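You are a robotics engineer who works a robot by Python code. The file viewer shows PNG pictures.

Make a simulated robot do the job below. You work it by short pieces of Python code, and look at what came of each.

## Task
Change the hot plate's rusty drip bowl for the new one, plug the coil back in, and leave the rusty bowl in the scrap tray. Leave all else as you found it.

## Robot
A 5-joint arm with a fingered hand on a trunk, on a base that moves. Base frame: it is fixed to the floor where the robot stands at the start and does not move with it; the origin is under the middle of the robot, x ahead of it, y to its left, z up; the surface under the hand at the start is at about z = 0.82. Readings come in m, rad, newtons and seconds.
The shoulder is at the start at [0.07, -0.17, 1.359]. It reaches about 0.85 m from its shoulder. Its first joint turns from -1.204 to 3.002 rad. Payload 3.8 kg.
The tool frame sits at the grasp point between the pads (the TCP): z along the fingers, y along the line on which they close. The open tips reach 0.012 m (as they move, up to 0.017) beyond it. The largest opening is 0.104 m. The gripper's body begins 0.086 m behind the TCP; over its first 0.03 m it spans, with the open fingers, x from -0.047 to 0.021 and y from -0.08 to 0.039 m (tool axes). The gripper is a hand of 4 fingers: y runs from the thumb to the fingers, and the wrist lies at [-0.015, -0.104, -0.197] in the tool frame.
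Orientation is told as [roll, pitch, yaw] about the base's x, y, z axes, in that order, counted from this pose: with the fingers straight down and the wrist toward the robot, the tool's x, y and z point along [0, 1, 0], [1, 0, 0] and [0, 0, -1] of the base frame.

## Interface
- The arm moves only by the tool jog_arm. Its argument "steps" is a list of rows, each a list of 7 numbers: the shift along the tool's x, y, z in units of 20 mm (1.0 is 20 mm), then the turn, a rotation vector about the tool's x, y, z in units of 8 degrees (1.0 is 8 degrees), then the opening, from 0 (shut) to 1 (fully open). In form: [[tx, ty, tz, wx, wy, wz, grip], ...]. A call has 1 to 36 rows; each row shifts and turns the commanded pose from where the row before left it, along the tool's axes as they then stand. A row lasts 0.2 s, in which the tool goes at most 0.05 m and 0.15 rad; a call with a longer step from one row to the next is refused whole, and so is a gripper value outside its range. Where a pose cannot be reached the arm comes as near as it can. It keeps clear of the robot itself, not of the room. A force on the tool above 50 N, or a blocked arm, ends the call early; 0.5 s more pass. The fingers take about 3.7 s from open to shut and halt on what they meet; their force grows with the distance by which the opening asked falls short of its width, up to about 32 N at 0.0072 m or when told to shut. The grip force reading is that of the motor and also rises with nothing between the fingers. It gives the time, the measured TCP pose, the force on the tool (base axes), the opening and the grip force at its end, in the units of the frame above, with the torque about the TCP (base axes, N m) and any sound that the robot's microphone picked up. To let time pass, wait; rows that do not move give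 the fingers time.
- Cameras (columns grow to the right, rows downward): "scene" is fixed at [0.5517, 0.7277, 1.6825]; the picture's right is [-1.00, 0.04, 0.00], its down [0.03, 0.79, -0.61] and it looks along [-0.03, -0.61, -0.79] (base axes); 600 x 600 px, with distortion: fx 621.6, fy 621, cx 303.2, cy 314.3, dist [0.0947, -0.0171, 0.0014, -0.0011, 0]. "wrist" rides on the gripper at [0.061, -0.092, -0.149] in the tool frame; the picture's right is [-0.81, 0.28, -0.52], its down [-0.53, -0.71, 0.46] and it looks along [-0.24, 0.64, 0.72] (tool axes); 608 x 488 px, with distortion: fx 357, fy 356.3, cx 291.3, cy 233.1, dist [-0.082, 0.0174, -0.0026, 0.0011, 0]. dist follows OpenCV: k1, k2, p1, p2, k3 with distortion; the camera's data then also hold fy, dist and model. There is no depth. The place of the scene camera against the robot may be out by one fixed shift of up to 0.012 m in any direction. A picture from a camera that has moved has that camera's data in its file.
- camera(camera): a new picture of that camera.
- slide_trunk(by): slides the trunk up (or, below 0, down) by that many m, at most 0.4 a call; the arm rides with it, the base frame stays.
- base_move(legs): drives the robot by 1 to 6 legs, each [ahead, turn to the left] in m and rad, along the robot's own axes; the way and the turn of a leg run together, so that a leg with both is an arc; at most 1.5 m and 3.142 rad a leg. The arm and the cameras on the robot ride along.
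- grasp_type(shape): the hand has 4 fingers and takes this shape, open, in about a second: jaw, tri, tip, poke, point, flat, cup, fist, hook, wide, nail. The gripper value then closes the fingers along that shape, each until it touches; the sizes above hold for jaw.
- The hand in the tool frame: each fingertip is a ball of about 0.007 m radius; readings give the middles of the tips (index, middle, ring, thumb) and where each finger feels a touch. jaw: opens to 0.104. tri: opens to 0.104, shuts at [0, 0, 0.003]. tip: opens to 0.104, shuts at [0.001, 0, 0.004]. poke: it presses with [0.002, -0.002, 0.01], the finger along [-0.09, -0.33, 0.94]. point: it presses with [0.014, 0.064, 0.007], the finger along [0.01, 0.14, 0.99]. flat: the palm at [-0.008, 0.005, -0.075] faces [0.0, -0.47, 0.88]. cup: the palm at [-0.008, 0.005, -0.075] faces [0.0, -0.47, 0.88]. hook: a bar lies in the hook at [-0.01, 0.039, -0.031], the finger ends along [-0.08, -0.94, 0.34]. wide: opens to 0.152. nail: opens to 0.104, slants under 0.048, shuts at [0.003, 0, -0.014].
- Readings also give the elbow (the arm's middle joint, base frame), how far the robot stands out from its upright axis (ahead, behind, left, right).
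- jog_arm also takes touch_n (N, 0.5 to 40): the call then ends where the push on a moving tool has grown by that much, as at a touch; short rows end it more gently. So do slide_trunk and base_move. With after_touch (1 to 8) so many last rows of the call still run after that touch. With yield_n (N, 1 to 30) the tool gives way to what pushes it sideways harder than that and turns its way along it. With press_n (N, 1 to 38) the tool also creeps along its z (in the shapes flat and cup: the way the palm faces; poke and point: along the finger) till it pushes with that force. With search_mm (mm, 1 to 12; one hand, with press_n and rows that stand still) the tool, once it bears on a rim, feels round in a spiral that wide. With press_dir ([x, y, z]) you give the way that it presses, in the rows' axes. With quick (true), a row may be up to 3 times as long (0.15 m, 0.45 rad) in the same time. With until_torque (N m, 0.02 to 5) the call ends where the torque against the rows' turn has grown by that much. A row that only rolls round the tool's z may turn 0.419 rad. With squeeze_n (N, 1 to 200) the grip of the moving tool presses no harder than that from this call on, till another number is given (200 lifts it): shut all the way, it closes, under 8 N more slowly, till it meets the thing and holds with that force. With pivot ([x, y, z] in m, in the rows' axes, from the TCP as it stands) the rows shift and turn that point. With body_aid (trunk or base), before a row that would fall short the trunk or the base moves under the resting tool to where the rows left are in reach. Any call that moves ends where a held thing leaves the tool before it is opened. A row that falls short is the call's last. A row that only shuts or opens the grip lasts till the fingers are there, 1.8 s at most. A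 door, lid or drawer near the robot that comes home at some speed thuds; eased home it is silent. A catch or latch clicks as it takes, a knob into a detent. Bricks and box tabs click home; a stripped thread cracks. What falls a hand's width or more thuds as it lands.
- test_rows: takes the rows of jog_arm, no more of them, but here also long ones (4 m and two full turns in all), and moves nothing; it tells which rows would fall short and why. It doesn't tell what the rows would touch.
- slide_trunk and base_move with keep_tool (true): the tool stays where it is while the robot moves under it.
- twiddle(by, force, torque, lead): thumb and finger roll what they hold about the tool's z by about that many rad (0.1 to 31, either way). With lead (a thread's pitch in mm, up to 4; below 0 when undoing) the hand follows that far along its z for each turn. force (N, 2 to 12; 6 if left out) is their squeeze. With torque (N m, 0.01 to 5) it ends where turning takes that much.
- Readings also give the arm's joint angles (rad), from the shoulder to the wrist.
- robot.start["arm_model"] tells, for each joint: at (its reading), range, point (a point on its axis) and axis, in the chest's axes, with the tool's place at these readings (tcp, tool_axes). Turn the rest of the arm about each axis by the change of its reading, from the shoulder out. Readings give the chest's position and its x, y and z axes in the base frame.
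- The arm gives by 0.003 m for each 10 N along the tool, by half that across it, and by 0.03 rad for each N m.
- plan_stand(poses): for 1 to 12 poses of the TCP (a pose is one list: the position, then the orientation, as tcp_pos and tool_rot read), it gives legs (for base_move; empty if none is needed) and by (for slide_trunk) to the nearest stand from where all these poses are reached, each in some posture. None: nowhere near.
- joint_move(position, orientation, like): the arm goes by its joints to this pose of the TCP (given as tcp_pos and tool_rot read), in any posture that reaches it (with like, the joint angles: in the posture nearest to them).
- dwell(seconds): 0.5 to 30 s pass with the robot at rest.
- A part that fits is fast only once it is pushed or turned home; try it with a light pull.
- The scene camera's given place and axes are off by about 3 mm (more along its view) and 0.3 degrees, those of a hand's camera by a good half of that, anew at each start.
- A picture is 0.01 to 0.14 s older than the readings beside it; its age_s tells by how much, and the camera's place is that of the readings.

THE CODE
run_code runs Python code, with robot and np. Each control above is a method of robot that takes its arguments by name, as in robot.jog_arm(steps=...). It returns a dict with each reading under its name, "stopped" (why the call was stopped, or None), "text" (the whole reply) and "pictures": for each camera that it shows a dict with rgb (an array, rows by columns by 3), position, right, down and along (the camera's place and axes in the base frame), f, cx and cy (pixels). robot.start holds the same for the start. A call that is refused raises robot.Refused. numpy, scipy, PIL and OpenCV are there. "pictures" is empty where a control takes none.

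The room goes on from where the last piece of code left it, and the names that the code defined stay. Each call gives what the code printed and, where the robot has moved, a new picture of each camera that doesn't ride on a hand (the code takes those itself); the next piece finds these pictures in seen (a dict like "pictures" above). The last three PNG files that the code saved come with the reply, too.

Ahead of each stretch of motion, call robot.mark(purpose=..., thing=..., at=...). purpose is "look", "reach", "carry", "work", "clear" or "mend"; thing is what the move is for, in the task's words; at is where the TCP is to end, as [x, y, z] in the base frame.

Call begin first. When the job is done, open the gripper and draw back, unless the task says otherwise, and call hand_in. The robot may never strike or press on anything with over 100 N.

Request:
begin()

```text
The code runs in /workdir/runs/start0.
clock: 0.0
tcp_pos: [0.497, -0.3316, 1.0284]
tool_rot: [0.0, 0.0, 0.0]
wrist_force: [-0.4, -0.5, 0.7]
torque: [0.0, -0.01, -0.03]
grip_width: 0.1037
gripper_force: 0.1
shape: jaw
fingertips: [[0.0058, 0.0581, 0.0033], [-0.0112, 0.0586, 0.0046], [-0.0285, 0.059, 0.0005], [0.0003, -0.059, 0.0018]]
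joint angles: [-0.925, 2.361, 0.0, 1.991, 0.0, -0.421, 2.361]
elbow: [0.2795, -0.4081, 1.4779]
trunk travel left (down, up): [-0.811, 0.129]
robot x, y, heading: [0.0019, -0.0019, 0.002]
stands out: [0.574, 0.272, 0.309, 0.485]
chest position: [-0.0, -0.0001, 1.3573]
chest axes: [[1.0, 0.0, -0.0001], [0.0, 1.0, 0.0002], [0.0001, -0.0002, 1.0]]
at 0 s; pictures: scene
```

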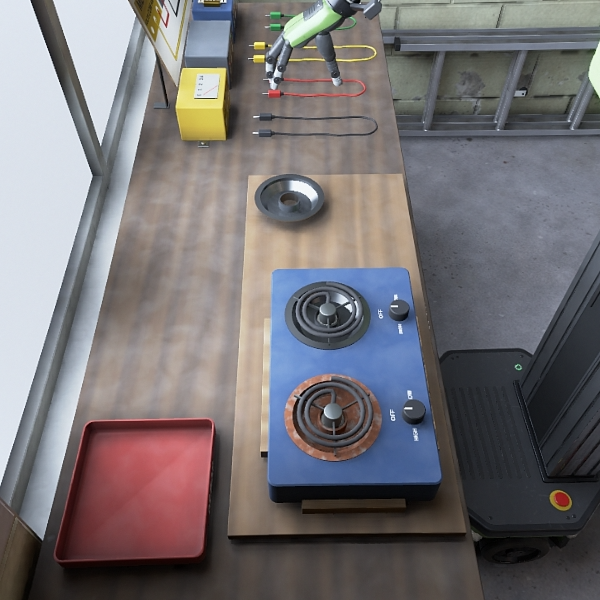

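```python
from PIL import Image
import cv2
def show(d,pre=''):
    for k,v in d.items():
        if isinstance(v,dict): print(pre+k+':'); show(v,pre+'  ')
        elif isinstance(v,np.ndarray) and v.size>20: print(pre+k,v.shape)
        else: print(pre+k,v)
show(robot.start)
r=robot.camera(camera='scene'); S0=r['pictures']['scene']
r=robot.camera(camera='wrist'); W0=r['pictures']['wrist']
show(W0)
Image.fromarray(W0['rgb']).save('w0.png')
def crop(img,box,s,name):
    im=Image.fromarray(img).crop(box); im=im.resize((im.width*s,im.height*s),Image.BICUBIC); im.save(name)
crop(S0['rgb'],(255,255,455,525),4,'c1.png')
crop(S0['rgb'],(240,160,340,240),8,'c2.png')
```

```text
stopped None
text clock: 0.0
tcp_pos: [0.497, -0.3316, 1.0284]
tool_rot: [0.0, 0.0, 0.0]
wrist_force: [-0.4, -0.5, 0.7]
torque: [0.0, -0.01, -0.03]
grip_width: 0.1037
gripper_force: 0.1
shape: jaw
fingertips: [[0.0058, 0.0581, 0.0033], [-0.0112, 0.0586, 0.0046], [-0.0285, 0.059, 0.0005], [0.0003, -0.059, 0.0018]]
joint angles: [-0.925, 2.361, 0.0, 1.991, 0.0, -0.421, 2.361]
elbow: [0.2795, -0.4081, 1.4779]
trunk travel left (down, up): [-0.811, 0.129]
robot x, y, heading: [0.0019, -0.0019, 0.002]
stands out: [0.574, 0.272, 0.309, 0.485]
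chest position: [-0.0, -0.0001, 1.3573]
chest axes: [[1.0, 0.0, -0.0001], [0.0, 1.0, 0.0002], [0.0001, -0.0002, 1.0]]
clock 0.0
tcp_pos [0.497, -0.3316, 1.0284]
tool_rot [0.0, 0.0, 0.0]
wrist_force [-0.4, -0.5, 0.7]
torque [0.0, -0.01, -0.03]
grip_width 0.1037
gripper_force 0.1
shape jaw
fingertips [[0.0058, 0.0581, 0.0033], [-0.0112, 0.0586, 0.0046], [-0.0285, 0.059, 0.0005], [0.0003, -0.059, 0.0018]]
joint angles [-0.925, 2.361, 0.0, 1.991, 0.0, -0.421, 2.361]
elbow [0.2795, -0.4081, 1.4779]
trunk travel left (down, up) [-0.811, 0.129]
robot x, y, heading [0.0019, -0.0019, 0.002]
stands out [0.574, 0.272, 0.309, 0.485]
chest position [-0.0, -0.0001, 1.3573]
chest axes [[1.0, 0.0, -0.0001], [0.0, 1.0, 0.0002], [0.0001, -0.0002, 1.0]]
pictures:
  scene:
    position [0.5517 0.7277 1.6825]
    right [-0.9991  0.0423  0.    ]
    down [ 0.0334  0.7881 -0.6146]
    along [-0.026  -0.614  -0.7888]
    f 621.6
    cx 303.2
    cy 314.3
    fy 621.0
    dist [ 0.0947 -0.0171  0.0014 -0.0011  0.    ]
    model radial
    age_s 0.08
    rgb (600, 600, 3)
  wrist:
    position [ 0.406  -0.2692  1.178 ]
    right [ 0.275  -0.8105  0.5172]
    down [-0.713  -0.5328 -0.4558]
    along [ 0.6449 -0.2435 -0.7244]
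    f 357.0
    cx 291.3
    cy 233.1
    fy 356.3
    dist [-0.082   0.0174 -0.0026  0.0011  0.    ]
    model radial
    age_s 0.048
    rgb (488, 608, 3)
arm_model:
  at [-0.92502, 2.36091, 0.0, 1.99194, 0.0, -0.42097, 2.36073]
  range [[-1.15192, 2.96706], [-0.40143, 2.56563], [0.0, 0.0], [0.03491, 2.51327], [0.0, 0.0], [-2.00713, 2.00713], [-3.00197, 3.00197]]
  point [[0.0699, -0.1001, 0.0001], [0.0699, -0.1693, 0.0001], [0.1277, -0.2409, 0.0437], [0.2804, -0.4082, 0.1217], [0.3318, -0.4012, 0.0416], [0.393, -0.3457, -0.1326], [0.4261, -0.3457, -0.1765]]
  axis [[0.0, -1.0, 0.0002], [-0.6019, 0.0002, 0.7986], [0.0, 0.0, 0.0], [0.562, 0.7105, 0.4235], [0.0, 0.0, 0.0], [0.562, 0.7105, 0.4235], [0.6018, -0.0001, -0.7986]]
  slides [False, False, False, False, False, False, False]
  tcp [0.4974, -0.3308, -0.3298]
  tool_axes [[-0.0001, 1.0, -0.0002], [1.0, 0.0001, 0.0], [0.0, -0.0002, -1.0]]
position [ 0.406  -0.2692  1.178 ]
right [ 0.275  -0.8105  0.5172]
down [-0.713  -0.5328 -0.4558]
along [ 0.6449 -0.2435 -0.7244]
f 357.0
cx 291.3
cy 233.1
fy 356.3
dist [-0.082   0.0174 -0.0026  0.0011  0.    ]
model radial
age_s 0.048
rgb (488, 608, 3)
at 0 s; pictures: w0.png, c1.png, c2.png
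```

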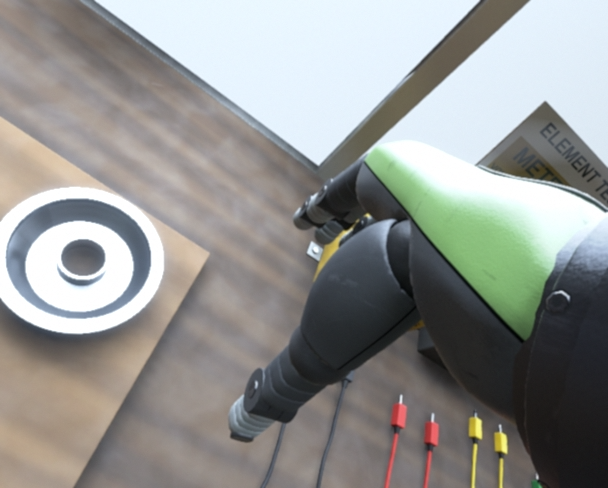

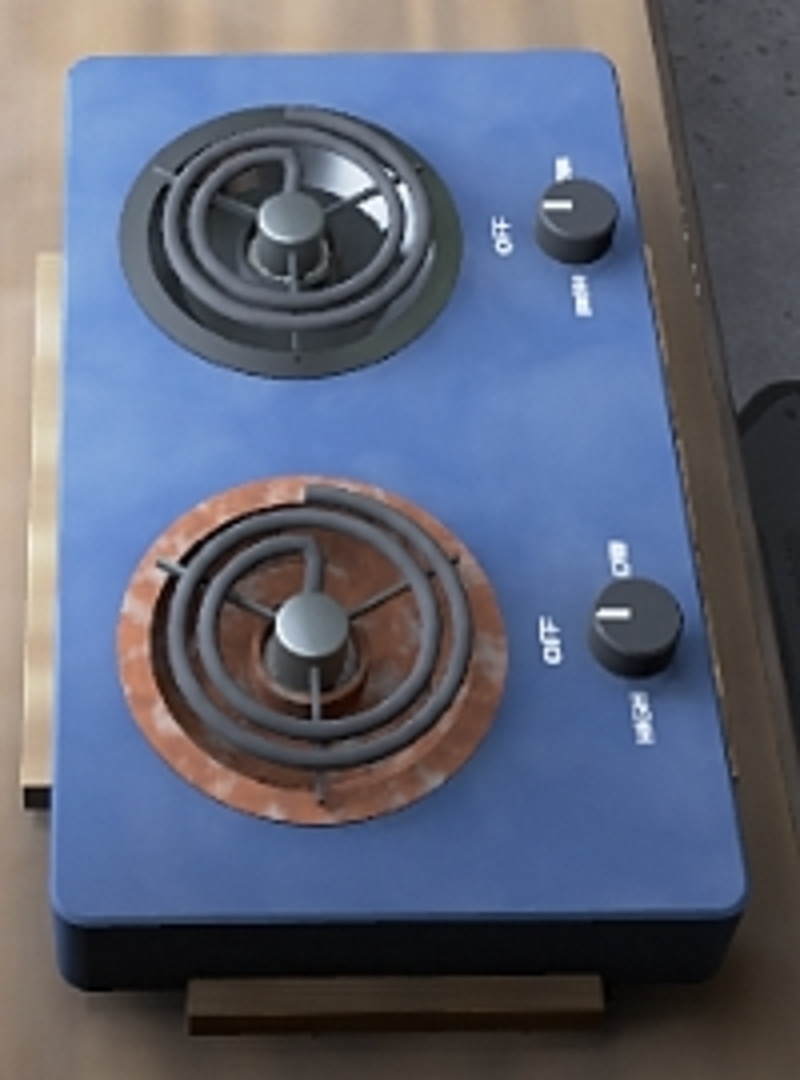

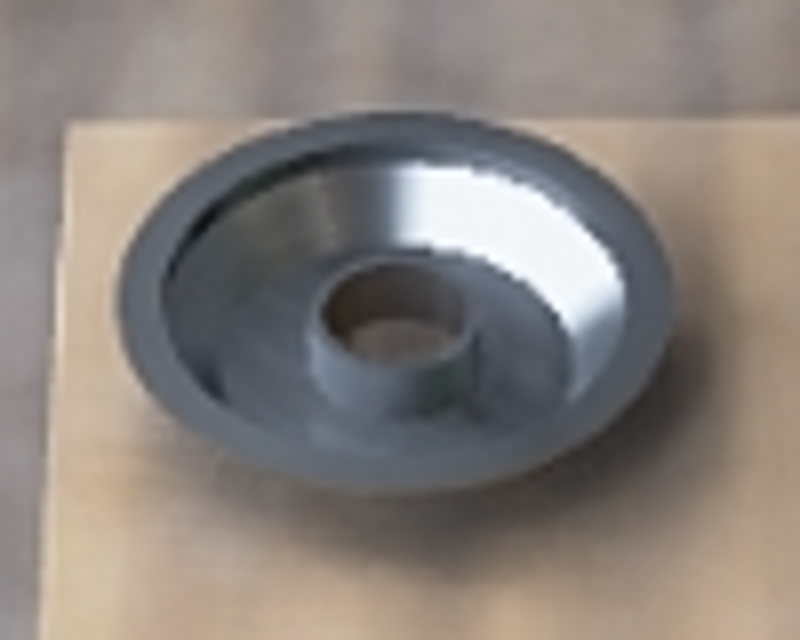

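```python
from scipy.spatial.transform import Rotation as Rot
from scipy.optimize import least_squares
def Kof(c): return np.array([[c['f'],0,c['cx']],[0,c['fy'],c['cy']],[0,0,1.]])
def Rof(c): return np.array([c['right'],c['down'],c['along']],float)
def ray(c,uv):
    p=cv2.undistortPoints(np.array(uv,float).reshape(-1,1,2),Kof(c),np.array(c['dist'],float)).reshape(-1,2)
    d=np.c_[p,np.ones(len(p))]@Rof(c); return d/np.linalg.norm(d,axis=1,keepdims=True)
def onz(c,uv,z):
    d=ray(c,uv); o=np.array(c['position']); return o+d*((z-o[2])/d[:,2:3])
def proj(c,P):
    P=np.array(P,float).reshape(-1,3); q=(P-np.array(c['position']))@Rof(c).T
    uv,_=cv2.projectPoints(q,np.zeros(3),np.zeros(3),Kof(c),np.array(c['dist'],float)); return uv.reshape(-1,2)
def tri(obs):
    A=np.zeros((3,3));b=np.zeros(3)
    for c,uv in obs:
        d=ray(c,uv)[0];M=np.eye(3)-np.outer(d,d);A+=M;b+=M@np.array(c['position'])
    p=np.linalg.solve(A,b); return p,[ (proj(c,p)[0]-np.array(uv)).round(1) for c,uv in obs]
def avg(cam,n=8):
    ps=[robot.camera(camera=cam)['pictures'][cam] for i in range(n)]
    c=dict(ps[-1]); c['rgb']=np.mean([p['rgb'].astype(float) for p in ps],0).round().astype(np.uint8); 
    print('std',np.std([p['rgb'].astype(float) for p in ps],0).mean())
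    return c
np.set_printoptions(precision=4,suppress=True,linewidth=150)
print('collar top',tri([(S0,(240+394/8-.5,160+311/8-.5)),(W0,(82,257.5))]))
print('board corner',tri([(S0,(240+67/8-.5,160+122/8-.5)),(W0,(209.5,253))]))
S0a=avg('scene');W0a=avg('wrist')
crop(W0a['rgb'],(0,170,220,350),5,'c1.png')
crop(S0a['rgb'],(275,365,395,470),9,'c2.png')
crop(S0a['rgb'],(130,0,400,160),4,'c3.png')
```

```text
collar top (array([ 0.5382, -0.2066,  0.8539]), [array([1.2, 0.5]), array([ 2.5, -1.9])])
board corner (array([ 0.6218, -0.3042,  0.8346]), [array([0.7, 0.5]), array([ 1.3, -0.9])])
std 0.6906210469249787
std 5.328080373794313
at 0 s; pictures: c1.png, c2.png, c3.png
```

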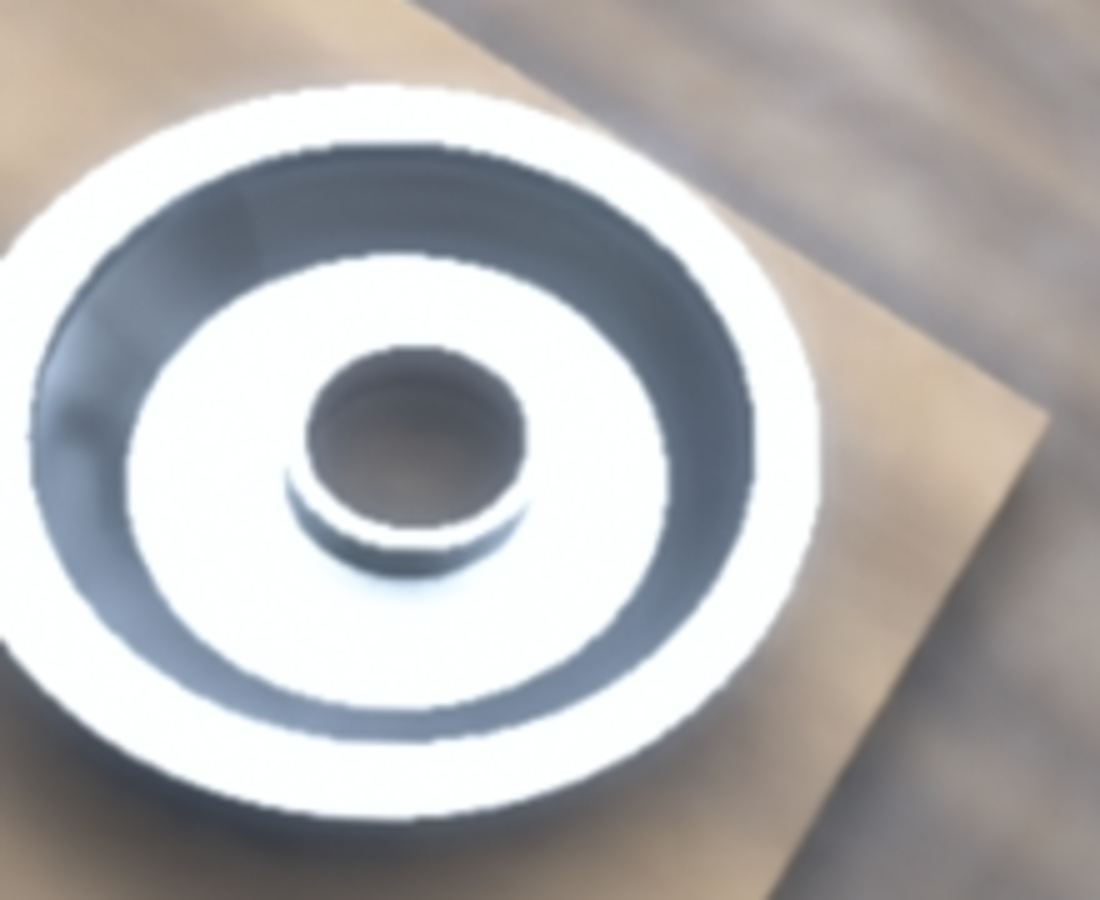

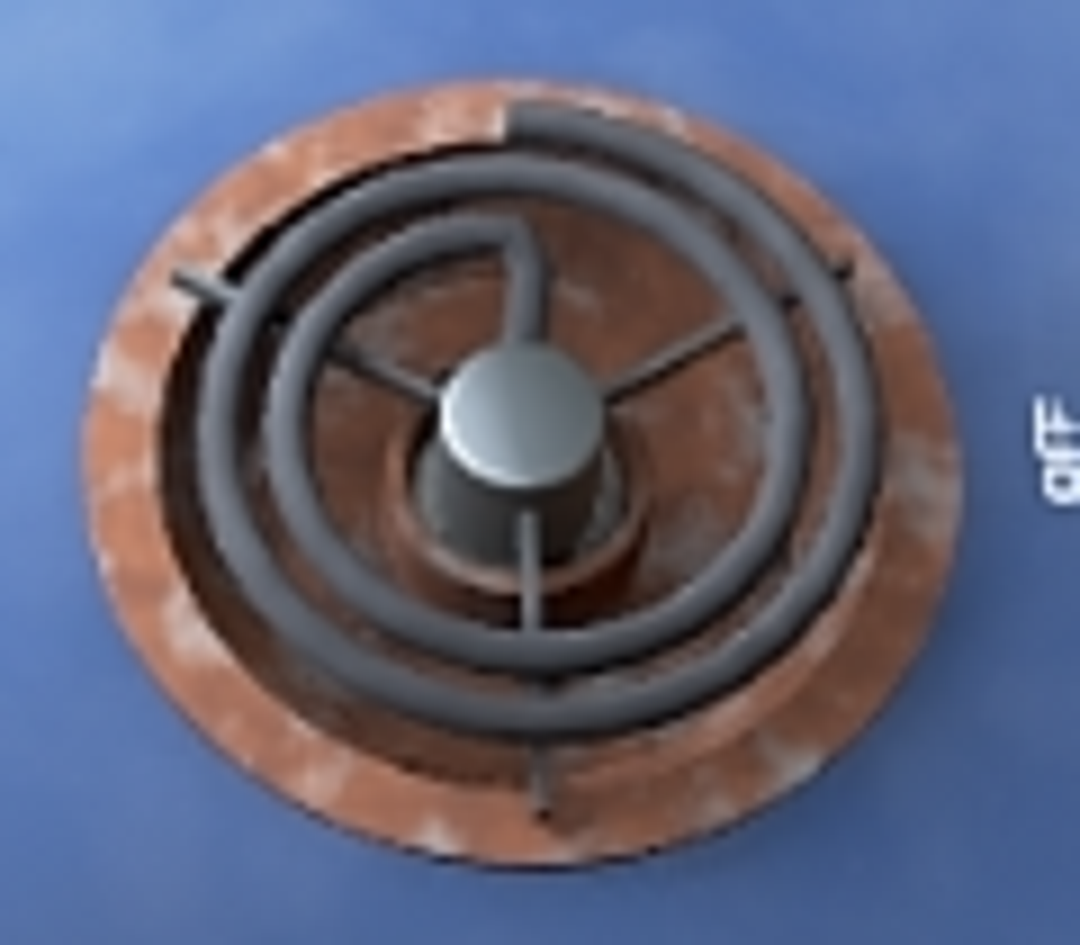

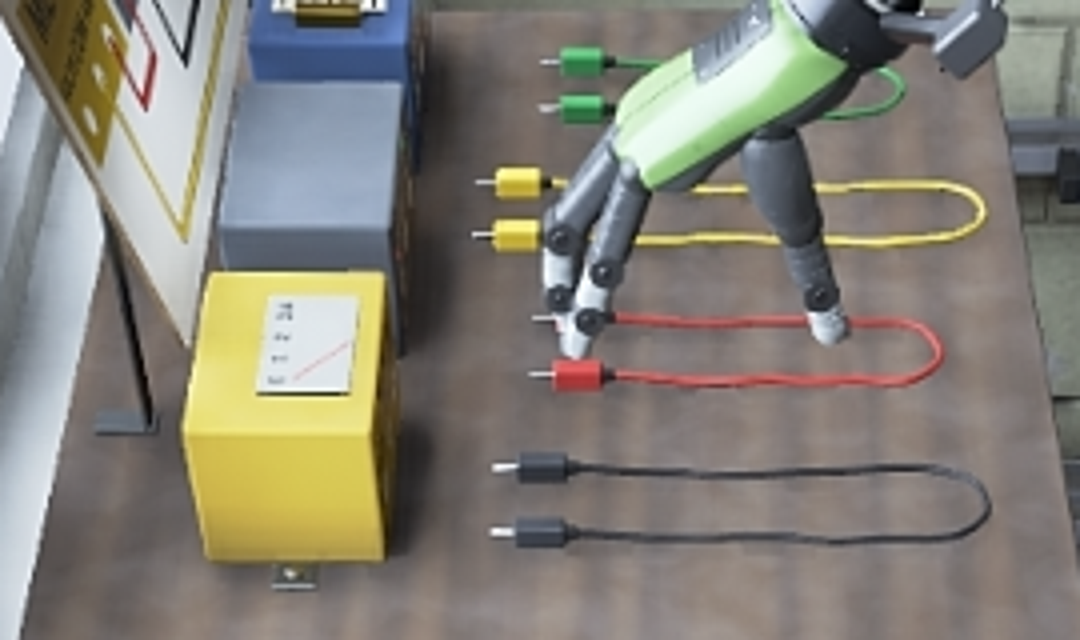

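```python
from scipy.ndimage import map_coordinates, gaussian_filter
def circ(c3,r,n=90,a0=0,a1=360):
    a=np.radians(np.linspace(a0,a1,n,endpoint=False)); return np.array(c3)+r*np.c_[np.cos(a),np.sin(a),0*a]
def edgepts(c,c3,r,w=3,n=90,a0=0,a1=360,minG=4):
    uv=proj(c,circ(c3,r,n,a0,a1)); uv2=proj(c,circ(c3,r,n,a0+.5,a1+.5)); t=uv2-uv; nn=np.c_[t[:,1],-t[:,0]]; nn/=np.linalg.norm(nn,axis=1,keepdims=True)
    img=c['rgb'].astype(float); out=[]; s=np.arange(-w,w+.01,.1)
    H,Wd=img.shape[:2]
    for p,d in zip(uv,nn):
        q=p+s[:,None]*d
        if q.min()<1 or q[:,0].max()>Wd-2 or q[:,1].max()>H-2: continue
        v=np.stack([map_coordinates(img[...,k],[q[:,1],q[:,0]],order=1) for k in range(3)],1)
        g=np.linalg.norm(gaussian_filter(np.gradient(v,axis=0),(5,0),mode='nearest'),axis=1)*10
        i=g.argmax()
        if g[i]>minG and 0<i<len(s)-1: out.append(q[i])
    return np.array(out)
def fitz(c,pts,z):
    P=onz(c,pts,z)[:,:2]; m=P.mean(0)
    f=lambda x:np.linalg.norm(P-x[:2],axis=1)-x[2]
    r=least_squares(f,[m[0],m[1],np.linalg.norm(P-m,axis=1).mean()],loss='cauchy',f_scale=0.0004); return r.x,np.median(abs(f(r.x)))
def fitcirc(c,seed,z,w=2.5,**k):
    x,_=fitz(c,seed,z)
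    for i in range(2):
        pts=edgepts(c,[x[0],x[1],z],x[2],w,**k); x,e=fitz(c,pts,z)
    return x,e,pts
def cp(box0,s,l): return np.array([(box0[0]+u/s-.5,box0[1]+v/s-.5) for u,v in l])
def overlay(c,curves,box,s,name):
    im=Image.fromarray(c['rgb']).crop(box); im=np.array(im.resize((im.width*s,im.height*s),Image.BICUBIC))
    cols=[(255,0,0),(0,255,0),(255,255,0),(0,255,255),(255,0,255),(255,128,0)]
    for i,P in enumerate(curves):
        for u,v in proj(c,P):
            if abs(u)<5000 and abs(v)<5000: cv2.circle(im,(int((u+.5-box[0])*s),int((v+.5-box[1])*s)),2,cols[i%6],-1)
    Image.fromarray(im).save(name)
E={}
for nm,c,sd in [('w_out',W0a,cp((0,170),5,[(390,85),(820,450),(390,820),(5,260),(5,640)])),
 ('w_in',W0a,cp((0,170),5,[(390,143),(755,440),(400,742),(30,440)])),
 ('w_floor',W0a,cp((0,170),5,[(400,253),(668,480),(400,710),(127,490)])),
 ('w_hole',W0a,cp((0,170),5,[(415,345),(527,437),(415,529),(305,437)])),
 ('s_out',S0a,cp((240,160),8,[(395,110),(678,300),(395,492),(115,305)])),
 ('s_in',S0a,cp((240,160),8,[(395,142),(630,300),(395,455),(162,305)])),
 ('s_hole',S0a,cp((240,160),8,[(395,261),(468,310),(395,366),(321,315)]))]:
    x,e,pts=fitcirc(c,sd,0.856,w=2); E[nm]=pts; print(nm,x,e,len(pts))
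for z in (.845,.85,.855,.86,.865):
    print(z,fitz(W0a,E['w_out'],z)[0],fitz(S0a,E['s_out'],z)[0])
x,e,E['rusty']=fitcirc(S0a,cp((275,365),9,[(520,76),(965,470),(530,865),(82,450)]),0.9,w=2)
x,e,E['hub']=fitcirc(S0a,cp((275,365),9,[(522,342),(605,415),(522,488),(440,415)]),0.93,w=1.5)
x,e,E['other']=fitcirc(S0a,cp((255,255),4,[(290,104),(464,240),(295,379),(119,240)]),0.9,w=2)
for z in (.88,.89,.9,.91,.92,.93,.94): print(z,fitz(S0a,E['rusty'],z)[0],fitz(S0a,E['other'],z)[0],fitz(S0a,E['hub'],z)[0])
print(onz(S0a,[(86,421),(214,419),(204,561),(54,563)],.84))
print(onz(S0a,[(248,175),(402,174),(466,533),(228,536)],.835))
```

```text
w_out [ 0.5386 -0.2056  0.0698] 0.00011090235290457662 74
w_in [ 0.5384 -0.2056  0.0573] 7.262755032497528e-05 90
w_floor [ 0.5301 -0.2098  0.0423] 8.97769181006057e-05 90
w_hole [ 0.536  -0.2068  0.0175] 7.876757771071129e-05 90
s_out [ 0.54   -0.2113  0.0689] 0.00037250981913201225 90
s_in [ 0.5403 -0.2119  0.0572] 0.0002686360735730045 64
s_hole [ 0.5395 -0.2042  0.0185] 0.0004214094257717904 79
0.845 [ 0.5432 -0.2035  0.0722] [ 0.5399 -0.2238  0.0699]
0.85 [ 0.5411 -0.2045  0.0711] [ 0.5399 -0.2181  0.0694]
0.855 [ 0.5391 -0.2054  0.07  ] [ 0.54   -0.2124  0.069 ]
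0.86 [ 0.537  -0.2064  0.0689] [ 0.5401 -0.2067  0.0686]
0.865 [ 0.5349 -0.2074  0.0678] [ 0.5402 -0.2011  0.0682]
0.88 [0.4908 0.2891 0.0704] [0.4861 0.1037 0.0711] [0.4902 0.2827 0.0132]
0.89 [0.4916 0.2946 0.0695] [0.4869 0.1114 0.0702] [0.491  0.2882 0.013 ]
0.9 [0.4923 0.3    0.0686] [0.4877 0.1192 0.0693] [0.4918 0.2938 0.0128]
0.91 [0.4931 0.3055 0.0677] [0.4885 0.127  0.0684] [0.4925 0.2993 0.0127]
0.92 [0.4938 0.311  0.0669] [0.4894 0.1348 0.0675] [0.4933 0.3049 0.0125]
0.93 [0.4946 0.3164 0.066 ] [0.4902 0.1425 0.0666] [0.4941 0.3104 0.0123]
0.94 [0.4954 0.3219 0.0651] [0.491  0.1503 0.0657] [0.4948 0.316  0.0122]
[[0.857  0.2603 0.84  ]
 [0.6671 0.2668 0.84  ]
 [0.6693 0.4712 0.84  ]
 [0.8598 0.462  0.84  ]]
[[ 0.6229 -0.3047  0.835 ]
 [ 0.3024 -0.2939  0.835 ]
 [ 0.3216  0.448   0.835 ]
 [ 0.6401  0.4396  0.835 ]]
at 0 s; pictures: none, as the robot has not moved
```

```python
AM=robot.start['arm_model']; Q0=np.array(AM['at']); PT=np.array(AM['point']); AX=np.array(AM['axis']); RG=np.array(AM['range']); IDX=[0,1,3,5,6]
R0=np.array([[0,1,0],[1,0,0],[0,0,-1.]]).T
def toolR(rpy): return Rot.from_euler('xyz',rpy).as_matrix()@R0
def rpyof(R): return Rot.from_matrix(R@R0.T).as_euler('xyz')
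def fkc(q):
    R=np.eye(3);t=np.zeros(3);pts={}
    for i in IDX:
        pts[i]=R@PT[i]+t
        Ri=Rot.from_rotvec(AX[i]/np.linalg.norm(AX[i])*(q[i]-Q0[i])).as_matrix(); ti=PT[i]-Ri@PT[i]
        t=R@ti+t;R=R@Ri
    return R@np.array(AM['tcp'])+t,R@np.array(AM['tool_axes']).T,pts
def fk(q,st):
    p,R,pts=fkc(q); Rz=Rot.from_euler('z',st[2]).as_matrix(); o=np.array([st[0],st[1],st[3]])
    return Rz@p+o,Rz@R,{k:Rz@v+o for k,v in pts.items()}
def full(x):
    q=np.zeros(7);q[IDX]=x;return q
def ik5(p,st,q0=None,zdir=(0,0,-1)):
    def f(x):
        a,R,_=fk(full(x),st); return np.r_[a-p,0.2*(R[:,2]-zdir)]
    x0=np.clip((Q0 if q0 is None else np.array(q0))[IDX],RG[IDX,0]+1e-3,RG[IDX,1]-1e-3)
    r=least_squares(f,x0,bounds=(RG[IDX,0],RG[IDX,1]),max_nfev=80); q=full(r.x); a,R,pts=fk(q,st)
    return q,np.linalg.norm(r.fun),rpyof(R)[2],pts
rng=np.random.default_rng(0)
def allik(p,st,n=14):
    out=[]
    for i in range(n):
        q,e,y,pts=ik5(np.array(p),st,None if i==0 else rng.uniform(RG[:,0],RG[:,1]))
        if e<5e-4 and not any(np.abs(q-o[0]).max()<.05 for o in out): out.append((q,y,pts[3]))
    return out
T={'hub':[.49,.30,.905],'tray':[.76,.365,.84],'new':[.537,-.206,.85],'park':[.47,-.06,.875]}
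for h in (1.357,1.25,1.15):
  for k,p in T.items():
    for q,y,el in allik(p,(0,0,0,h)): print(h,k,q.round(2),'yaw',round(y,2),'elbow',el.round(2))
print(onz(S0a,[(441,352),(525,349),(600,505),(570,533),(490,535)],.25))
print(onz(S0a,[(380,20),(402,170),(484,598)],.82))
```

```text
1.357 new [ 0.14  0.1   0.    1.6   0.   -1.11  0.17] yaw -0.15 elbow [ 0.15 -0.2   1.03]
1.357 park [-0.02 -0.22  0.    1.86  0.   -1.23 -0.38] yaw 0.3 elbow [ 0.09 -0.09  1.03]
1.25 new [ 0.22  0.12  0.    1.89  0.   -1.47  0.19] yaw -0.18 elbow [ 0.17 -0.21  0.93]
1.25 park [ 0.11 -0.26  0.    2.11  0.   -1.63 -0.44] yaw 0.39 elbow [ 0.14 -0.08  0.93]
1.15 new [ 0.39  0.13  0.    2.05  0.   -1.81  0.2 ] yaw -0.21 elbow [ 0.23 -0.21  0.85]
1.15 park [ 0.34 -0.28  0.    2.25  0.   -2.   -0.44] yaw 0.45 elbow [ 0.21 -0.08  0.85]
[[ 0.1276 -0.2386  0.25  ]
 [-0.1045 -0.2399  0.25  ]
 [-0.1567  0.1987  0.25  ]
 [-0.0685  0.2602  0.25  ]
 [ 0.1101  0.2607  0.25  ]]
[[ 0.2723 -0.9454  0.82  ]
 [ 0.2962 -0.3249  0.82  ]
 [ 0.3124  0.5237  0.82  ]]
at 0 s; pictures: none, as the robot has not moved
```

```python
im=S0a['rgb'].astype(float); im=(255*(im/255)**0.55).astype(np.uint8)
crop(im,(400,300,600,600),4,'c1.png')
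for yw in [(0.6,0.6,-0.1,0.2),(0.8,0.7,-0.3,0.2),(0,0,0,0)]:
    try:
        r=robot.plan_stand(poses=[p+[0,0,y] for p,y in zip(T.values(),yw)]); print(yw,r['text'])
    except Exception as e: print(e)
for th in (0.5,0.7,0.9):
 for h in (1.357,1.25):
  for k,p in T.items():
    for q,y,el in allik(p,(0,0,th,h),25): print(th,h,k,q.round(2),'yaw',round(y,2),'elbow',el.round(2))
```

```text
(0.6, 0.6, -0.1, 0.2) legs: None
by: None
(0.8, 0.7, -0.3, 0.2) legs: None
by: None
(0, 0, 0, 0) legs: None
by: None
0.5 1.357 hub [ 0.36 -0.33  0.    1.43  0.   -1.23 -0.52] yaw 1.05 elbow [0.21 0.05 1.07]
0.5 1.357 new [-0.25  0.65  0.    1.81  0.   -1.33  1.35] yaw -0.6 elbow [ 0.21 -0.31  1.09]
0.5 1.357 park [-0.31  0.38  0.    2.1   0.   -1.22  0.62] yaw 0.1 elbow [ 0.14 -0.26  1.05]
0.5 1.25 hub [ 0.47 -0.36  0.    1.64  0.   -1.57 -0.55] yaw 1.13 elbow [0.23 0.07 0.98]
0.5 1.25 new [-1.01  1.88  0.    1.52  0.    0.63  0.99] yaw 1.54 elbow [ 0.39 -0.35  1.28]
0.5 1.25 park [-0.17  0.44  0.    2.39  0.   -1.7   0.76] yaw -0.07 elbow [ 0.19 -0.25  0.94]
0.7 1.357 hub [ 0.28 -0.13  0.    1.61  0.   -1.26 -0.21] yaw 0.91 elbow [0.23 0.03 1.04]
0.7 1.357 new [-0.88  1.2   0.    1.8   0.   -0.63  1.71] yaw 0.06 elbow [ 0.31 -0.38  1.26]
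0.7 1.357 new [-0.94  1.31  0.    1.56  0.    0.07  1.23] yaw 0.79 elbow [ 0.33 -0.37  1.28]
0.7 1.357 park [-0.55  0.68  0.    2.15  0.   -1.16  1.11] yaw 0.09 elbow [ 0.22 -0.32  1.12]
0.7 1.25 hub [ 0.4  -0.15  0.    1.83  0.   -1.6  -0.23] yaw 0.94 elbow [0.25 0.06 0.95]
0.7 1.25 park [-0.3   0.67  0.    2.43  0.   -1.94  1.41] yaw -0.45 elbow [ 0.26 -0.28  0.99]
0.9 1.357 hub [ 0.18  0.09  0.    1.76  0.   -1.29  0.15] yaw 0.76 elbow [ 0.26 -0.    1.03]
0.9 1.357 new [-1.1   1.31  0.    1.22  0.    0.69  0.82] yaw 1.47 elbow [ 0.39 -0.31  1.29]
0.9 1.357 park [-0.42  0.63  0.    2.09  0.   -1.92  2.05] yaw -0.95 elbow [ 0.28 -0.24  1.09]
0.9 1.25 hub [ 0.31  0.1   0.    1.98  0.   -1.65  0.16] yaw 0.74 elbow [0.29 0.03 0.94]
at 0 s; pictures: scene, c1.png
```

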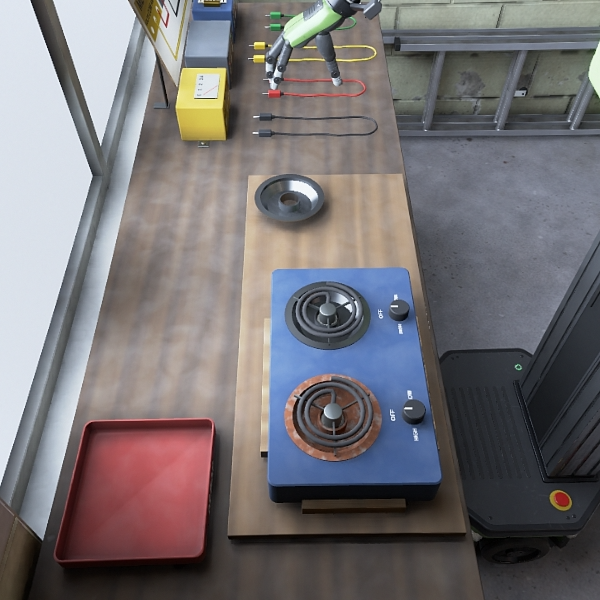

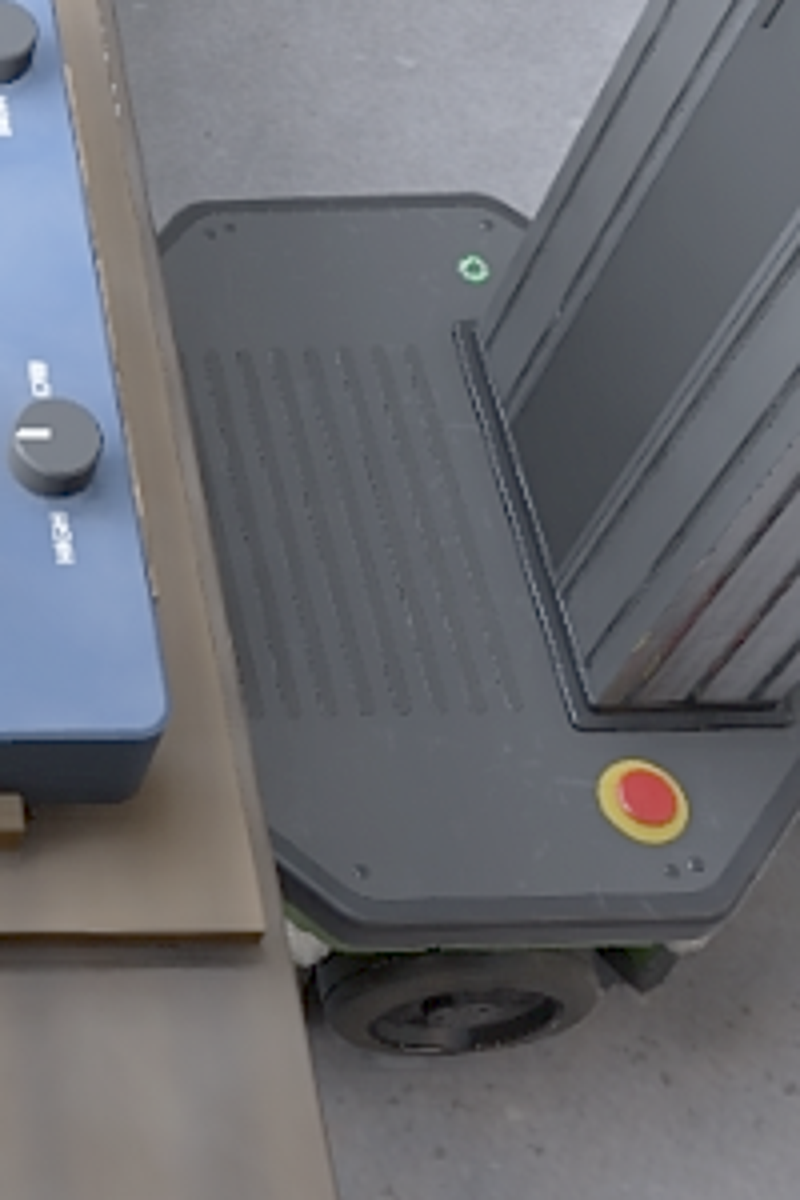

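```python
sp=onz(S0a,cp((275,365),9,[(175,275),(852,268),(541,815)]),0.9005); cen=sp.mean(0); print(cen,np.degrees(np.arctan2(*(sp-cen)[:,[1,0]].T)),np.linalg.norm(sp-cen,axis=1))
def ik6(p,R,st,q0=None,hb=(1.1,1.48)):
    def f(x):
        a,Ra,_=fk(full(x[:5]),(st[0],st[1],st[2],x[5])); return np.r_[a-p,0.2*Rot.from_matrix(Ra@R.T).as_rotvec()]
    lo=np.r_[RG[IDX,0],hb[0]];hi=np.r_[RG[IDX,1],hb[1]]
    x0=np.clip(np.r_[np.array(q0)[IDX],st[3]],lo+1e-3,hi-1e-3)
    r=least_squares(f,x0,bounds=(lo,hi),max_nfev=80); return full(r.x[:5]),r.x[5],np.linalg.norm(r.fun)
QA=np.array([.1,.2,0,1.8,0,-1.2,.3])
T['tray']=[.755,.36,.84]
for th in (0,0.25,0.5,0.75,1.0):
  for by in (0.25,0.32,0.39,0.46):
    s=f'th {th} by {by}: '
    for k,hs in (('hub',(1.3,1.357,1.42)),('tray',(1.2,1.27)),('new',(1.25,1.33))):
        for h in hs:
            q,e,y,pts=ik5(np.array(T[k]),(0,by,th,h),QA)
            s+=f' {k[0]}{h}:'+(f'{y:5.2f}' if e<5e-4 else '  -- ')
    print(s)
```

```text
[0.492  0.2991 0.9005] [ -31.4704 -151.835    88.4365] [0.0627 0.0626 0.0623]
th 0 by 0.25:  h1.3:  --  h1.357:  --  h1.42: 0.63 t1.2:  --  t1.27:  --  n1.25:-1.06 n1.33:-0.93
th 0 by 0.32:  h1.3: 0.52 h1.357: 0.46 h1.42: 0.40 t1.2:  --  t1.27:  --  n1.25:-1.26 n1.33:-1.11
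th 0 by 0.39:  h1.3: 0.24 h1.357: 0.22 h1.42: 0.19 t1.2: 0.25 t1.27:  --  n1.25:-1.37 n1.33:-1.21
th 0 by 0.46:  h1.3:-0.02 h1.357:-0.02 h1.42:-0.02 t1.2: 0.12 t1.27:  --  n1.25:-1.31 n1.33:  -- 
th 0.25 by 0.25:  h1.3: 0.56 h1.357: 0.53 h1.42: 0.49 t1.2: 0.40 t1.27:  --  n1.25:  --  n1.33:-1.88
th 0.25 by 0.32:  h1.3: 0.30 h1.357: 0.30 h1.42: 0.29 t1.2: 0.26 t1.27: 0.26 n1.25:-2.33 n1.33:-1.99
th 0.25 by 0.39:  h1.3: 0.04 h1.357: 0.06 h1.42: 0.09 t1.2: 0.10 t1.27: 0.11 n1.25:-2.05 n1.33:-1.77
th 0.25 by 0.46:  h1.3:-0.25 h1.357:-0.18 h1.42:-0.11 t1.2:-0.07 t1.27:-0.05 n1.25:-1.67 n1.33:  -- 
th 0.5 by 0.25:  h1.3: 0.36 h1.357: 0.37 h1.42: 0.39 t1.2: 0.23 t1.27: 0.25 n1.25:  --  n1.33:  -- 
th 0.5 by 0.32:  h1.3: 0.09 h1.357: 0.15 h1.42: 0.21 t1.2: 0.05 t1.27: 0.08 n1.25: 0.54 n1.33:  -- 
th 0.5 by 0.39:  h1.3:-0.23 h1.357:-0.09 h1.42: 0.02 t1.2:-0.15 t1.27:-0.11 n1.25: 0.02 n1.33:  -- 
th 0.5 by 0.46:  h1.3:-0.73 h1.357:-0.45 h1.42:-0.19 t1.2:-0.37 t1.27:-0.31 n1.25:  --  n1.33:  -- 
th 0.75 by 0.25:  h1.3: 0.12 h1.357: 0.23 h1.42: 0.32 t1.2:-0.06 t1.27:-0.00 n1.25:  --  n1.33:  -- 
th 0.75 by 0.32:  h1.3:-0.26 h1.357:-0.02 h1.42: 0.18 t1.2:-0.31 t1.27:-0.23 n1.25: 0.54 n1.33:  -- 
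th 0.75 by 0.39:  h1.3:  --  h1.357:-0.57 h1.42: 0.11 t1.2:-0.62 t1.27:-0.51 n1.25:-0.05 n1.33:  -- 
th 0.75 by 0.46:  h1.3:  --  h1.357:  --  h1.42:-0.52 t1.2:-0.98 t1.27:-0.84 n1.25:  --  n1.33:  -- 
th 1.0 by 0.25:  h1.3:  --  h1.357:-0.06 h1.42: 0.37 t1.2:-0.61 t1.27:-0.48 n1.25:  --  n1.33:  -- 
th 1.0 by 0.32:  h1.3:  --  h1.357: 0.06 h1.42:-0.93 t1.2:-1.11 t1.27:-0.95 n1.25:  --  n1.33:  -- 
th 1.0 by 0.39:  h1.3:  --  h1.357:  --  h1.42:-0.40 t1.2:-1.69 t1.27:-1.51 n1.25:  --  n1.33:  -- 
th 1.0 by 0.46:  h1.3:  --  h1.357:  --  h1.42:-0.45 t1.2:-1.95 t1.27:-1.75 n1.25:  --  n1.33:  --
at 0 s; pictures: none, as the robot has not moved
```

```python
for st in [(0.0,0.445,0.08),(0,0.43,0.16),(0,0.41,0.25),(0.02,0.43,0.15),(0.02,0.41,0.22)]:
    print(st)
    for k,hs in (('hub',(1.33,1.38)),('tray',(1.2,1.24,1.28)),('new',(1.22,1.26,1.3))):
        for h in hs:
            q,e,y,pts=ik5(np.array(T[k]),st+(h,),QA)
            print('  ',k,h,q[IDX].round(2),'err',round(e,4),'yaw',round(y,2),'elbow',pts[3].round(2))
print(robot.plan_stand(poses=[T['hub']+[0,0,-0.03]])['text'])
st=(0,0.42,0.2)
ps=[]
for k,h in (('hub',1.357),('tray',1.22),('new',1.26)):
    q,e,y,pts=ik5(np.array(T[k]),st+(h,),QA); ps.append(T[k]+[0,0,float(y)])
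print(ps,robot.plan_stand(poses=ps)['text'])
```

```text
(0.0, 0.445, 0.08)
   hub 1.33 [ 0.03  0.08  2.04 -1.43  0.13] err 0.0 yaw -0.02 elbow [0.12 0.26 0.99]
   hub 1.38 [-0.02  0.07  1.91 -1.25  0.12] err 0.0 yaw -0.01 elbow [0.11 0.26 1.04]
   tray 1.2 [ 0.92 -0.01  0.83 -1.1  -0.01] err 0.0 yaw 0.1 elbow [0.37 0.31 1.02]
   tray 1.24 [ 0.92 -0.01  0.69 -0.96 -0.01] err 0.0 yaw 0.1 elbow [0.37 0.31 1.06]
   tray 1.28 [ 0.97 -0.01  0.43 -0.76 -0.01] err 0.0 yaw 0.1 elbow [0.38 0.31 1.11]
   new 1.22 [ 0.73  0.81  0.69 -1.28  1.12] err 0.0 yaw -1.55 elbow [0.28 0.05 1.06]
   new 1.26 [ 0.72  0.78  0.57 -1.12  1.08] err 0.0 yaw -1.48 elbow [0.28 0.06 1.1 ]
   new 1.3 [ 0.76  0.75  0.36 -0.88  0.96] err 0.0 yaw -1.35 elbow [0.29 0.07 1.14]
(0, 0.43, 0.16)
   hub 1.33 [-0.01  0.14  2.08 -1.44  0.24] err 0.0 yaw -0.03 elbow [0.13 0.23 0.99]
   hub 1.38 [-0.06  0.13  1.95 -1.25  0.22] err 0.0 yaw -0.01 elbow [0.11 0.23 1.04]
   tray 1.2 [ 0.86  0.05  0.94 -1.16  0.05] err 0.0 yaw 0.08 elbow [0.37 0.3  1.  ]
   tray 1.24 [ 0.85  0.05  0.82 -1.03  0.05] err 0.0 yaw 0.08 elbow [0.37 0.3  1.04]
   tray 1.28 [ 0.87  0.05  0.64 -0.87  0.05] err 0.0 yaw 0.08 elbow [0.37 0.3  1.08]
   new 1.22 [ 0.69  0.86  0.67 -1.41  1.34] err 0.0 yaw -1.76 elbow [0.3  0.05 1.07]
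   new 1.26 [ 0.67  0.83  0.58 -1.25  1.3 ] err 0.0 yaw -1.68 elbow [0.3  0.05 1.1 ]
   new 1.3 [ 0.67  0.81  0.44 -1.04  1.22] err 0.0 yaw -1.56 elbow [0.3  0.06 1.13]
(0, 0.41, 0.25)
   hub 1.33 [-0.06  0.21  2.12 -1.45  0.35] err 0.0 yaw -0.02 elbow [0.14 0.2  1.  ]
   hub 1.38 [-0.11  0.19  1.99 -1.26  0.32] err 0.0 yaw 0.01 elbow [0.12 0.2  1.05]
   tray 1.2 [ 0.81  0.12  1.04 -1.21  0.14] err 0.0 yaw 0.05 elbow [0.38 0.29 0.99]
   tray 1.24 [ 0.79  0.11  0.93 -1.08  0.13] err 0.0 yaw 0.06 elbow [0.37 0.29 1.02]
   tray 1.28 [ 0.79  0.11  0.78 -0.94  0.13] err 0.0 yaw 0.07 elbow [0.37 0.29 1.06]
   new 1.22 [ 0.71  0.92  0.57 -1.52  1.58] err 0.0 yaw -2.03 elbow [0.33 0.04 1.08]
   new 1.26 [ 0.68  0.88  0.49 -1.37  1.54] err 0.0 yaw -1.94 elbow [0.33 0.05 1.11]
   new 1.3 [ 0.65  0.85  0.4  -1.18  1.47] err 0.0 yaw -1.8 elbow [0.33 0.05 1.14]
(0.02, 0.43, 0.15)
   hub 1.33 [-0.07  0.13  2.14 -1.44  0.21] err 0.0 yaw -0.01 elbow [0.13 0.23 0.99]
   hub 1.38 [-0.11  0.12  2.   -1.25  0.2 ] err 0.0 yaw 0.01 elbow [0.11 0.23 1.04]
   tray 1.2 [ 0.79  0.04  1.08 -1.22  0.04] err 0.0 yaw 0.09 elbow [0.38 0.3  0.98]
   tray 1.24 [ 0.77  0.04  0.98 -1.1   0.04] err 0.0 yaw 0.09 elbow [0.37 0.3  1.02]
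   tray 1.28 [ 0.77  0.03  0.84 -0.96  0.04] err 0.0 yaw 0.09 elbow [0.37 0.3  1.06]
   new 1.22 [ 0.67  0.87  0.71 -1.5   1.45] err 0.0 yaw -1.9 elbow [0.31 0.04 1.07]
   new 1.26 [ 0.64  0.84  0.63 -1.35  1.42] err 0.0 yaw -1.82 elbow [0.31 0.05 1.09]
   new 1.3 [ 0.62  0.81  0.53 -1.17  1.36] err 0.0 yaw -1.7 elbow [0.31 0.05 1.13]
(0.02, 0.41, 0.22)
   hub 1.33 [-0.1   0.17  2.17 -1.44  0.28] err 0.0 yaw 0.01 elbow [0.13 0.2  0.99]
   hub 1.38 [-0.15  0.15  2.03 -1.25  0.25] err 0.0 yaw 0.04 elbow [0.12 0.21 1.04]
   tray 1.2 [ 0.75  0.08  1.14 -1.26  0.1 ] err 0.0 yaw 0.08 elbow [0.38 0.29 0.97]
   tray 1.24 [ 0.73  0.08  1.05 -1.14  0.1 ] err 0.0 yaw 0.09 elbow [0.37 0.29 1.01]
   tray 1.28 [ 0.72  0.08  0.92 -1.    0.1 ] err 0.0 yaw 0.09 elbow [0.37 0.29 1.05]
   new 1.22 [ 0.7   0.9   0.61 -1.61  1.66] err 0.0 yaw -2.14 elbow [0.34 0.04 1.08]
   new 1.26 [ 0.66  0.87  0.54 -1.47  1.63] err 0.0 yaw -2.06 elbow [0.34 0.04 1.11]
   new 1.3 [ 0.62  0.83  0.47 -1.29  1.57] err 0.0 yaw -1.93 elbow [0.33 0.05 1.13]
legs: [[0.0, -1.19], [-0.4039, 0.0], [0.0, 1.452]]
by: -0.1
[[0.49, 0.3, 0.905, 0, 0, -0.007621925624683392], [0.755, 0.36, 0.84, 0, 0, 0.07361650426056218], [0.537, -0.206, 0.85, 0, 0, -1.8023220922502592]] legs: None
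by: None
at 0 s; pictures: scene
```

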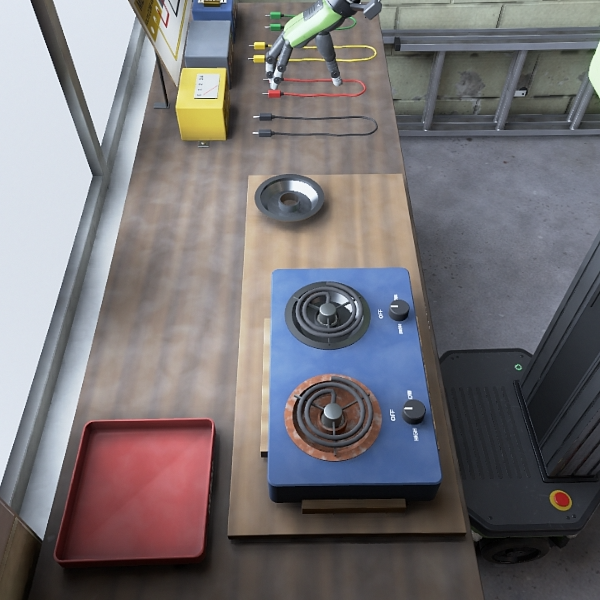

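```python
STG=(0.01,0.42,0.18)
for h in (1.26,1.28,1.3):
    q,e,y,pts=ik5(np.array([.49,.30,.905]),STG+(h,),QA); print(h,q,y)
qh,e,y,pts=ik5(np.array([.49,.30,1.0]),STG+(1.357,),QA); print(qh,e,y)
st0=(0,0,0,1.3573)
for s in np.linspace(0,1,11):
    p,R,pts=fk(Q0+(qh-Q0)*s,st0); print(round(s,1),p,R[:,2].round(2),pts[3].round(2))
print(tri([(S0a,(202,144)),(W0a,(314,251))]))
```

```text
1.26 [ 0.0668  0.1519  0.      2.2772  0.     -1.7146  0.2536] -0.03449677816559567
1.28 [ 0.027   0.1494  0.      2.2378  0.     -1.6346  0.2499] -0.025328350557858745
1.3 [-0.0076  0.1464  0.      2.1947  0.     -1.5558  0.2449] -0.016017832777661258
[ 0.0626  0.1516  0.      2.2735  0.     -1.7066  0.2533] 4.000001108129993e-09 -0.0335919837192616
0.0 [ 0.4974 -0.3308  1.0275] [ 0. -0. -1.] [ 0.28 -0.41  1.48]
0.1 [ 0.5018 -0.3775  1.048 ] [ 0.15 -0.06 -0.99] [ 0.22 -0.46  1.46]
0.2 [ 0.4958 -0.4169  1.0595] [ 0.25 -0.14 -0.96] [ 0.17 -0.49  1.42]
0.3 [ 0.4827 -0.4454  1.0606] [ 0.3  -0.22 -0.93] [ 0.12 -0.51  1.37]
0.4 [ 0.4664 -0.4596  1.0517] [ 0.31 -0.28 -0.91] [ 0.08 -0.51  1.32]
0.5 [ 0.4511 -0.4572  1.0352] [ 0.27 -0.32 -0.91] [ 0.05 -0.49  1.25]
0.6 [ 0.44   -0.4368  1.0149] [ 0.21 -0.31 -0.93] [ 0.04 -0.46  1.18]
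0.7 [ 0.4352 -0.3987  0.9962] [ 0.15 -0.27 -0.95] [ 0.04 -0.42  1.12]
0.8 [ 0.4367 -0.3449  0.9845] [ 0.09 -0.19 -0.98] [ 0.06 -0.36  1.07]
0.9 [ 0.443  -0.2785  0.9847] [ 0.04 -0.1  -0.99] [ 0.09 -0.29  1.04]
1.0 [ 0.4508 -0.204   1.0003] [-0.  0. -1.] [ 0.12 -0.22  1.02]
(array([ 0.726 , -0.4339,  0.8158]), [array([0.6, 0.8]), array([ 1.2, -0.7])])
at 0 s; pictures: none, as the robot has not moved
```

```python
def brief(r):
    global L; L=r
    print('stop:',r['stopped'],'| tcp',r['tcp_pos'],'rot',r['tool_rot'],'F',r['wrist_force'],'T',r['torque'],'w',r['grip_width'],'gf',r['gripper_force'],'chest',r['chest position'])
def stand(r):
    c=r['chest position'];a=r['chest axes'][0]; return (c[0],c[1],np.arctan2(a[1],a[0]),c[2])
robot.mark(purpose='reach',thing='coil on the rusty drip bowl',at=[0.49,0.30,1.0])
r=robot.grasp_type(shape='tip'); print(r['text'])
p,R,_=fk(qh,stand(r))
r=robot.joint_move(position=p.tolist(),orientation=rpyof(R).tolist(),like=qh.tolist()); print(r['text']); L=r
W1=avg('wrist'); Image.fromarray(W1['rgb']).save('w1.png'); S1=avg('scene',2); L1=r
crop(S1['rgb'],(270,20,450,170),6,'c1.png')
if r['stopped'] is None:
    r=robot.base_move(legs=[[0,1.548]]); print(r['text']); L=r
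    W2=avg('wrist'); Image.fromarray(W2['rgb']).save('w2.png')
```

```text
clock: 0.9
tcp_pos: [0.4969, -0.3316, 1.0284]
tool_rot: [0.0, 0.0, 0.0]
wrist_force: [-0.3, -0.5, -0.1]
torque: [0.0, 0.0, -0.03]
grip_width: 0.1032
gripper_force: 0.0
shape: tip
fingertips: [[0.001, 0.0581, 0.0031], [-0.0086, -0.0042, -0.0422], [-0.0244, -0.0067, -0.0502], [0.0003, -0.059, 0.0018]]
joint angles: [-0.925, 2.361, 0.0, 1.991, 0.0, -0.421, 2.361]
elbow: [0.2795, -0.4081, 1.4779]
trunk travel left (down, up): [-0.811, 0.129]
robot x, y, heading: [0.0019, -0.0019, 0.002]
stands out: [0.565, 0.272, 0.309, 0.485]
chest position: [-0.0001, -0.0001, 1.3573]
chest axes: [[1.0, 0.0, 0.0], [0.0, 1.0, 0.0002], [0.0, -0.0002, 1.0]]
clock: 6.0
tcp_pos: [0.451, -0.2039, 1.0002]
tool_rot: [0.001, -0.002, -0.215]
wrist_force: [-0.6, -0.1, -0.4]
torque: [0.03, 0.02, 0.01]
grip_width: 0.1039
gripper_force: 0.1
shape: tip
fingertips: [[0.0003, 0.0573, 0.0019], [-0.0093, -0.004, -0.0472], [-0.0254, -0.0068, -0.0549], [-0.0001, -0.0602, 0.0019]]
joint angles: [0.059, 0.152, 0.0, 2.272, 0.0, -1.7, 0.255]
elbow: [0.1201, -0.2222, 1.0263]
trunk travel left (down, up): [-0.811, 0.129]
robot x, y, heading: [0.0019, -0.0019, 0.002]
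stands out: [0.518, 0.272, 0.309, 0.309]
chest position: [-0.0002, -0.0001, 1.3573]
chest axes: [[1.0, 0.0, 0.0001], [0.0, 1.0, 0.0002], [-0.0001, -0.0002, 1.0]]
std 3.1139272299185765
std 0.3999101851851852
clock: 13.7
tcp_pos: [0.3456, 0.3544, 0.999]
tool_rot: [0.002, -0.002, 1.01]
wrist_force: [0.1, -0.2, 0.4]
torque: [0.01, 0.03, 0.03]
grip_width: 0.1039
gripper_force: 0.1
shape: tip
fingertips: [[0.0003, 0.0573, 0.0019], [-0.0093, -0.004, -0.0472], [-0.0254, -0.0068, -0.0549], [-0.0001, -0.0602, 0.0019]]
joint angles: [0.059, 0.152, 0.0, 2.271, 0.0, -1.7, 0.255]
elbow: [0.2464, 0.0396, 1.0232]
trunk travel left (down, up): [-0.811, 0.129]
robot x, y, heading: [-0.0022, -0.0002, 1.225]
stands out: [0.518, 0.272, 0.309, 0.309]
chest position: [0.0001, 0.0001, 1.3573]
chest axes: [[0.3414, 0.9399, 0.0], [-0.9399, 0.3414, 0.0002], [0.0001, 0.0, 1.0]]
stops so far: 1
stopped in leg 1: the robot was blocked (the scanner: something stands in the base's way); the commanded pose is now the measured one
std 3.7362863047816206
at 14 s; pictures: scene, w1.png, c1.png, w2.png
```

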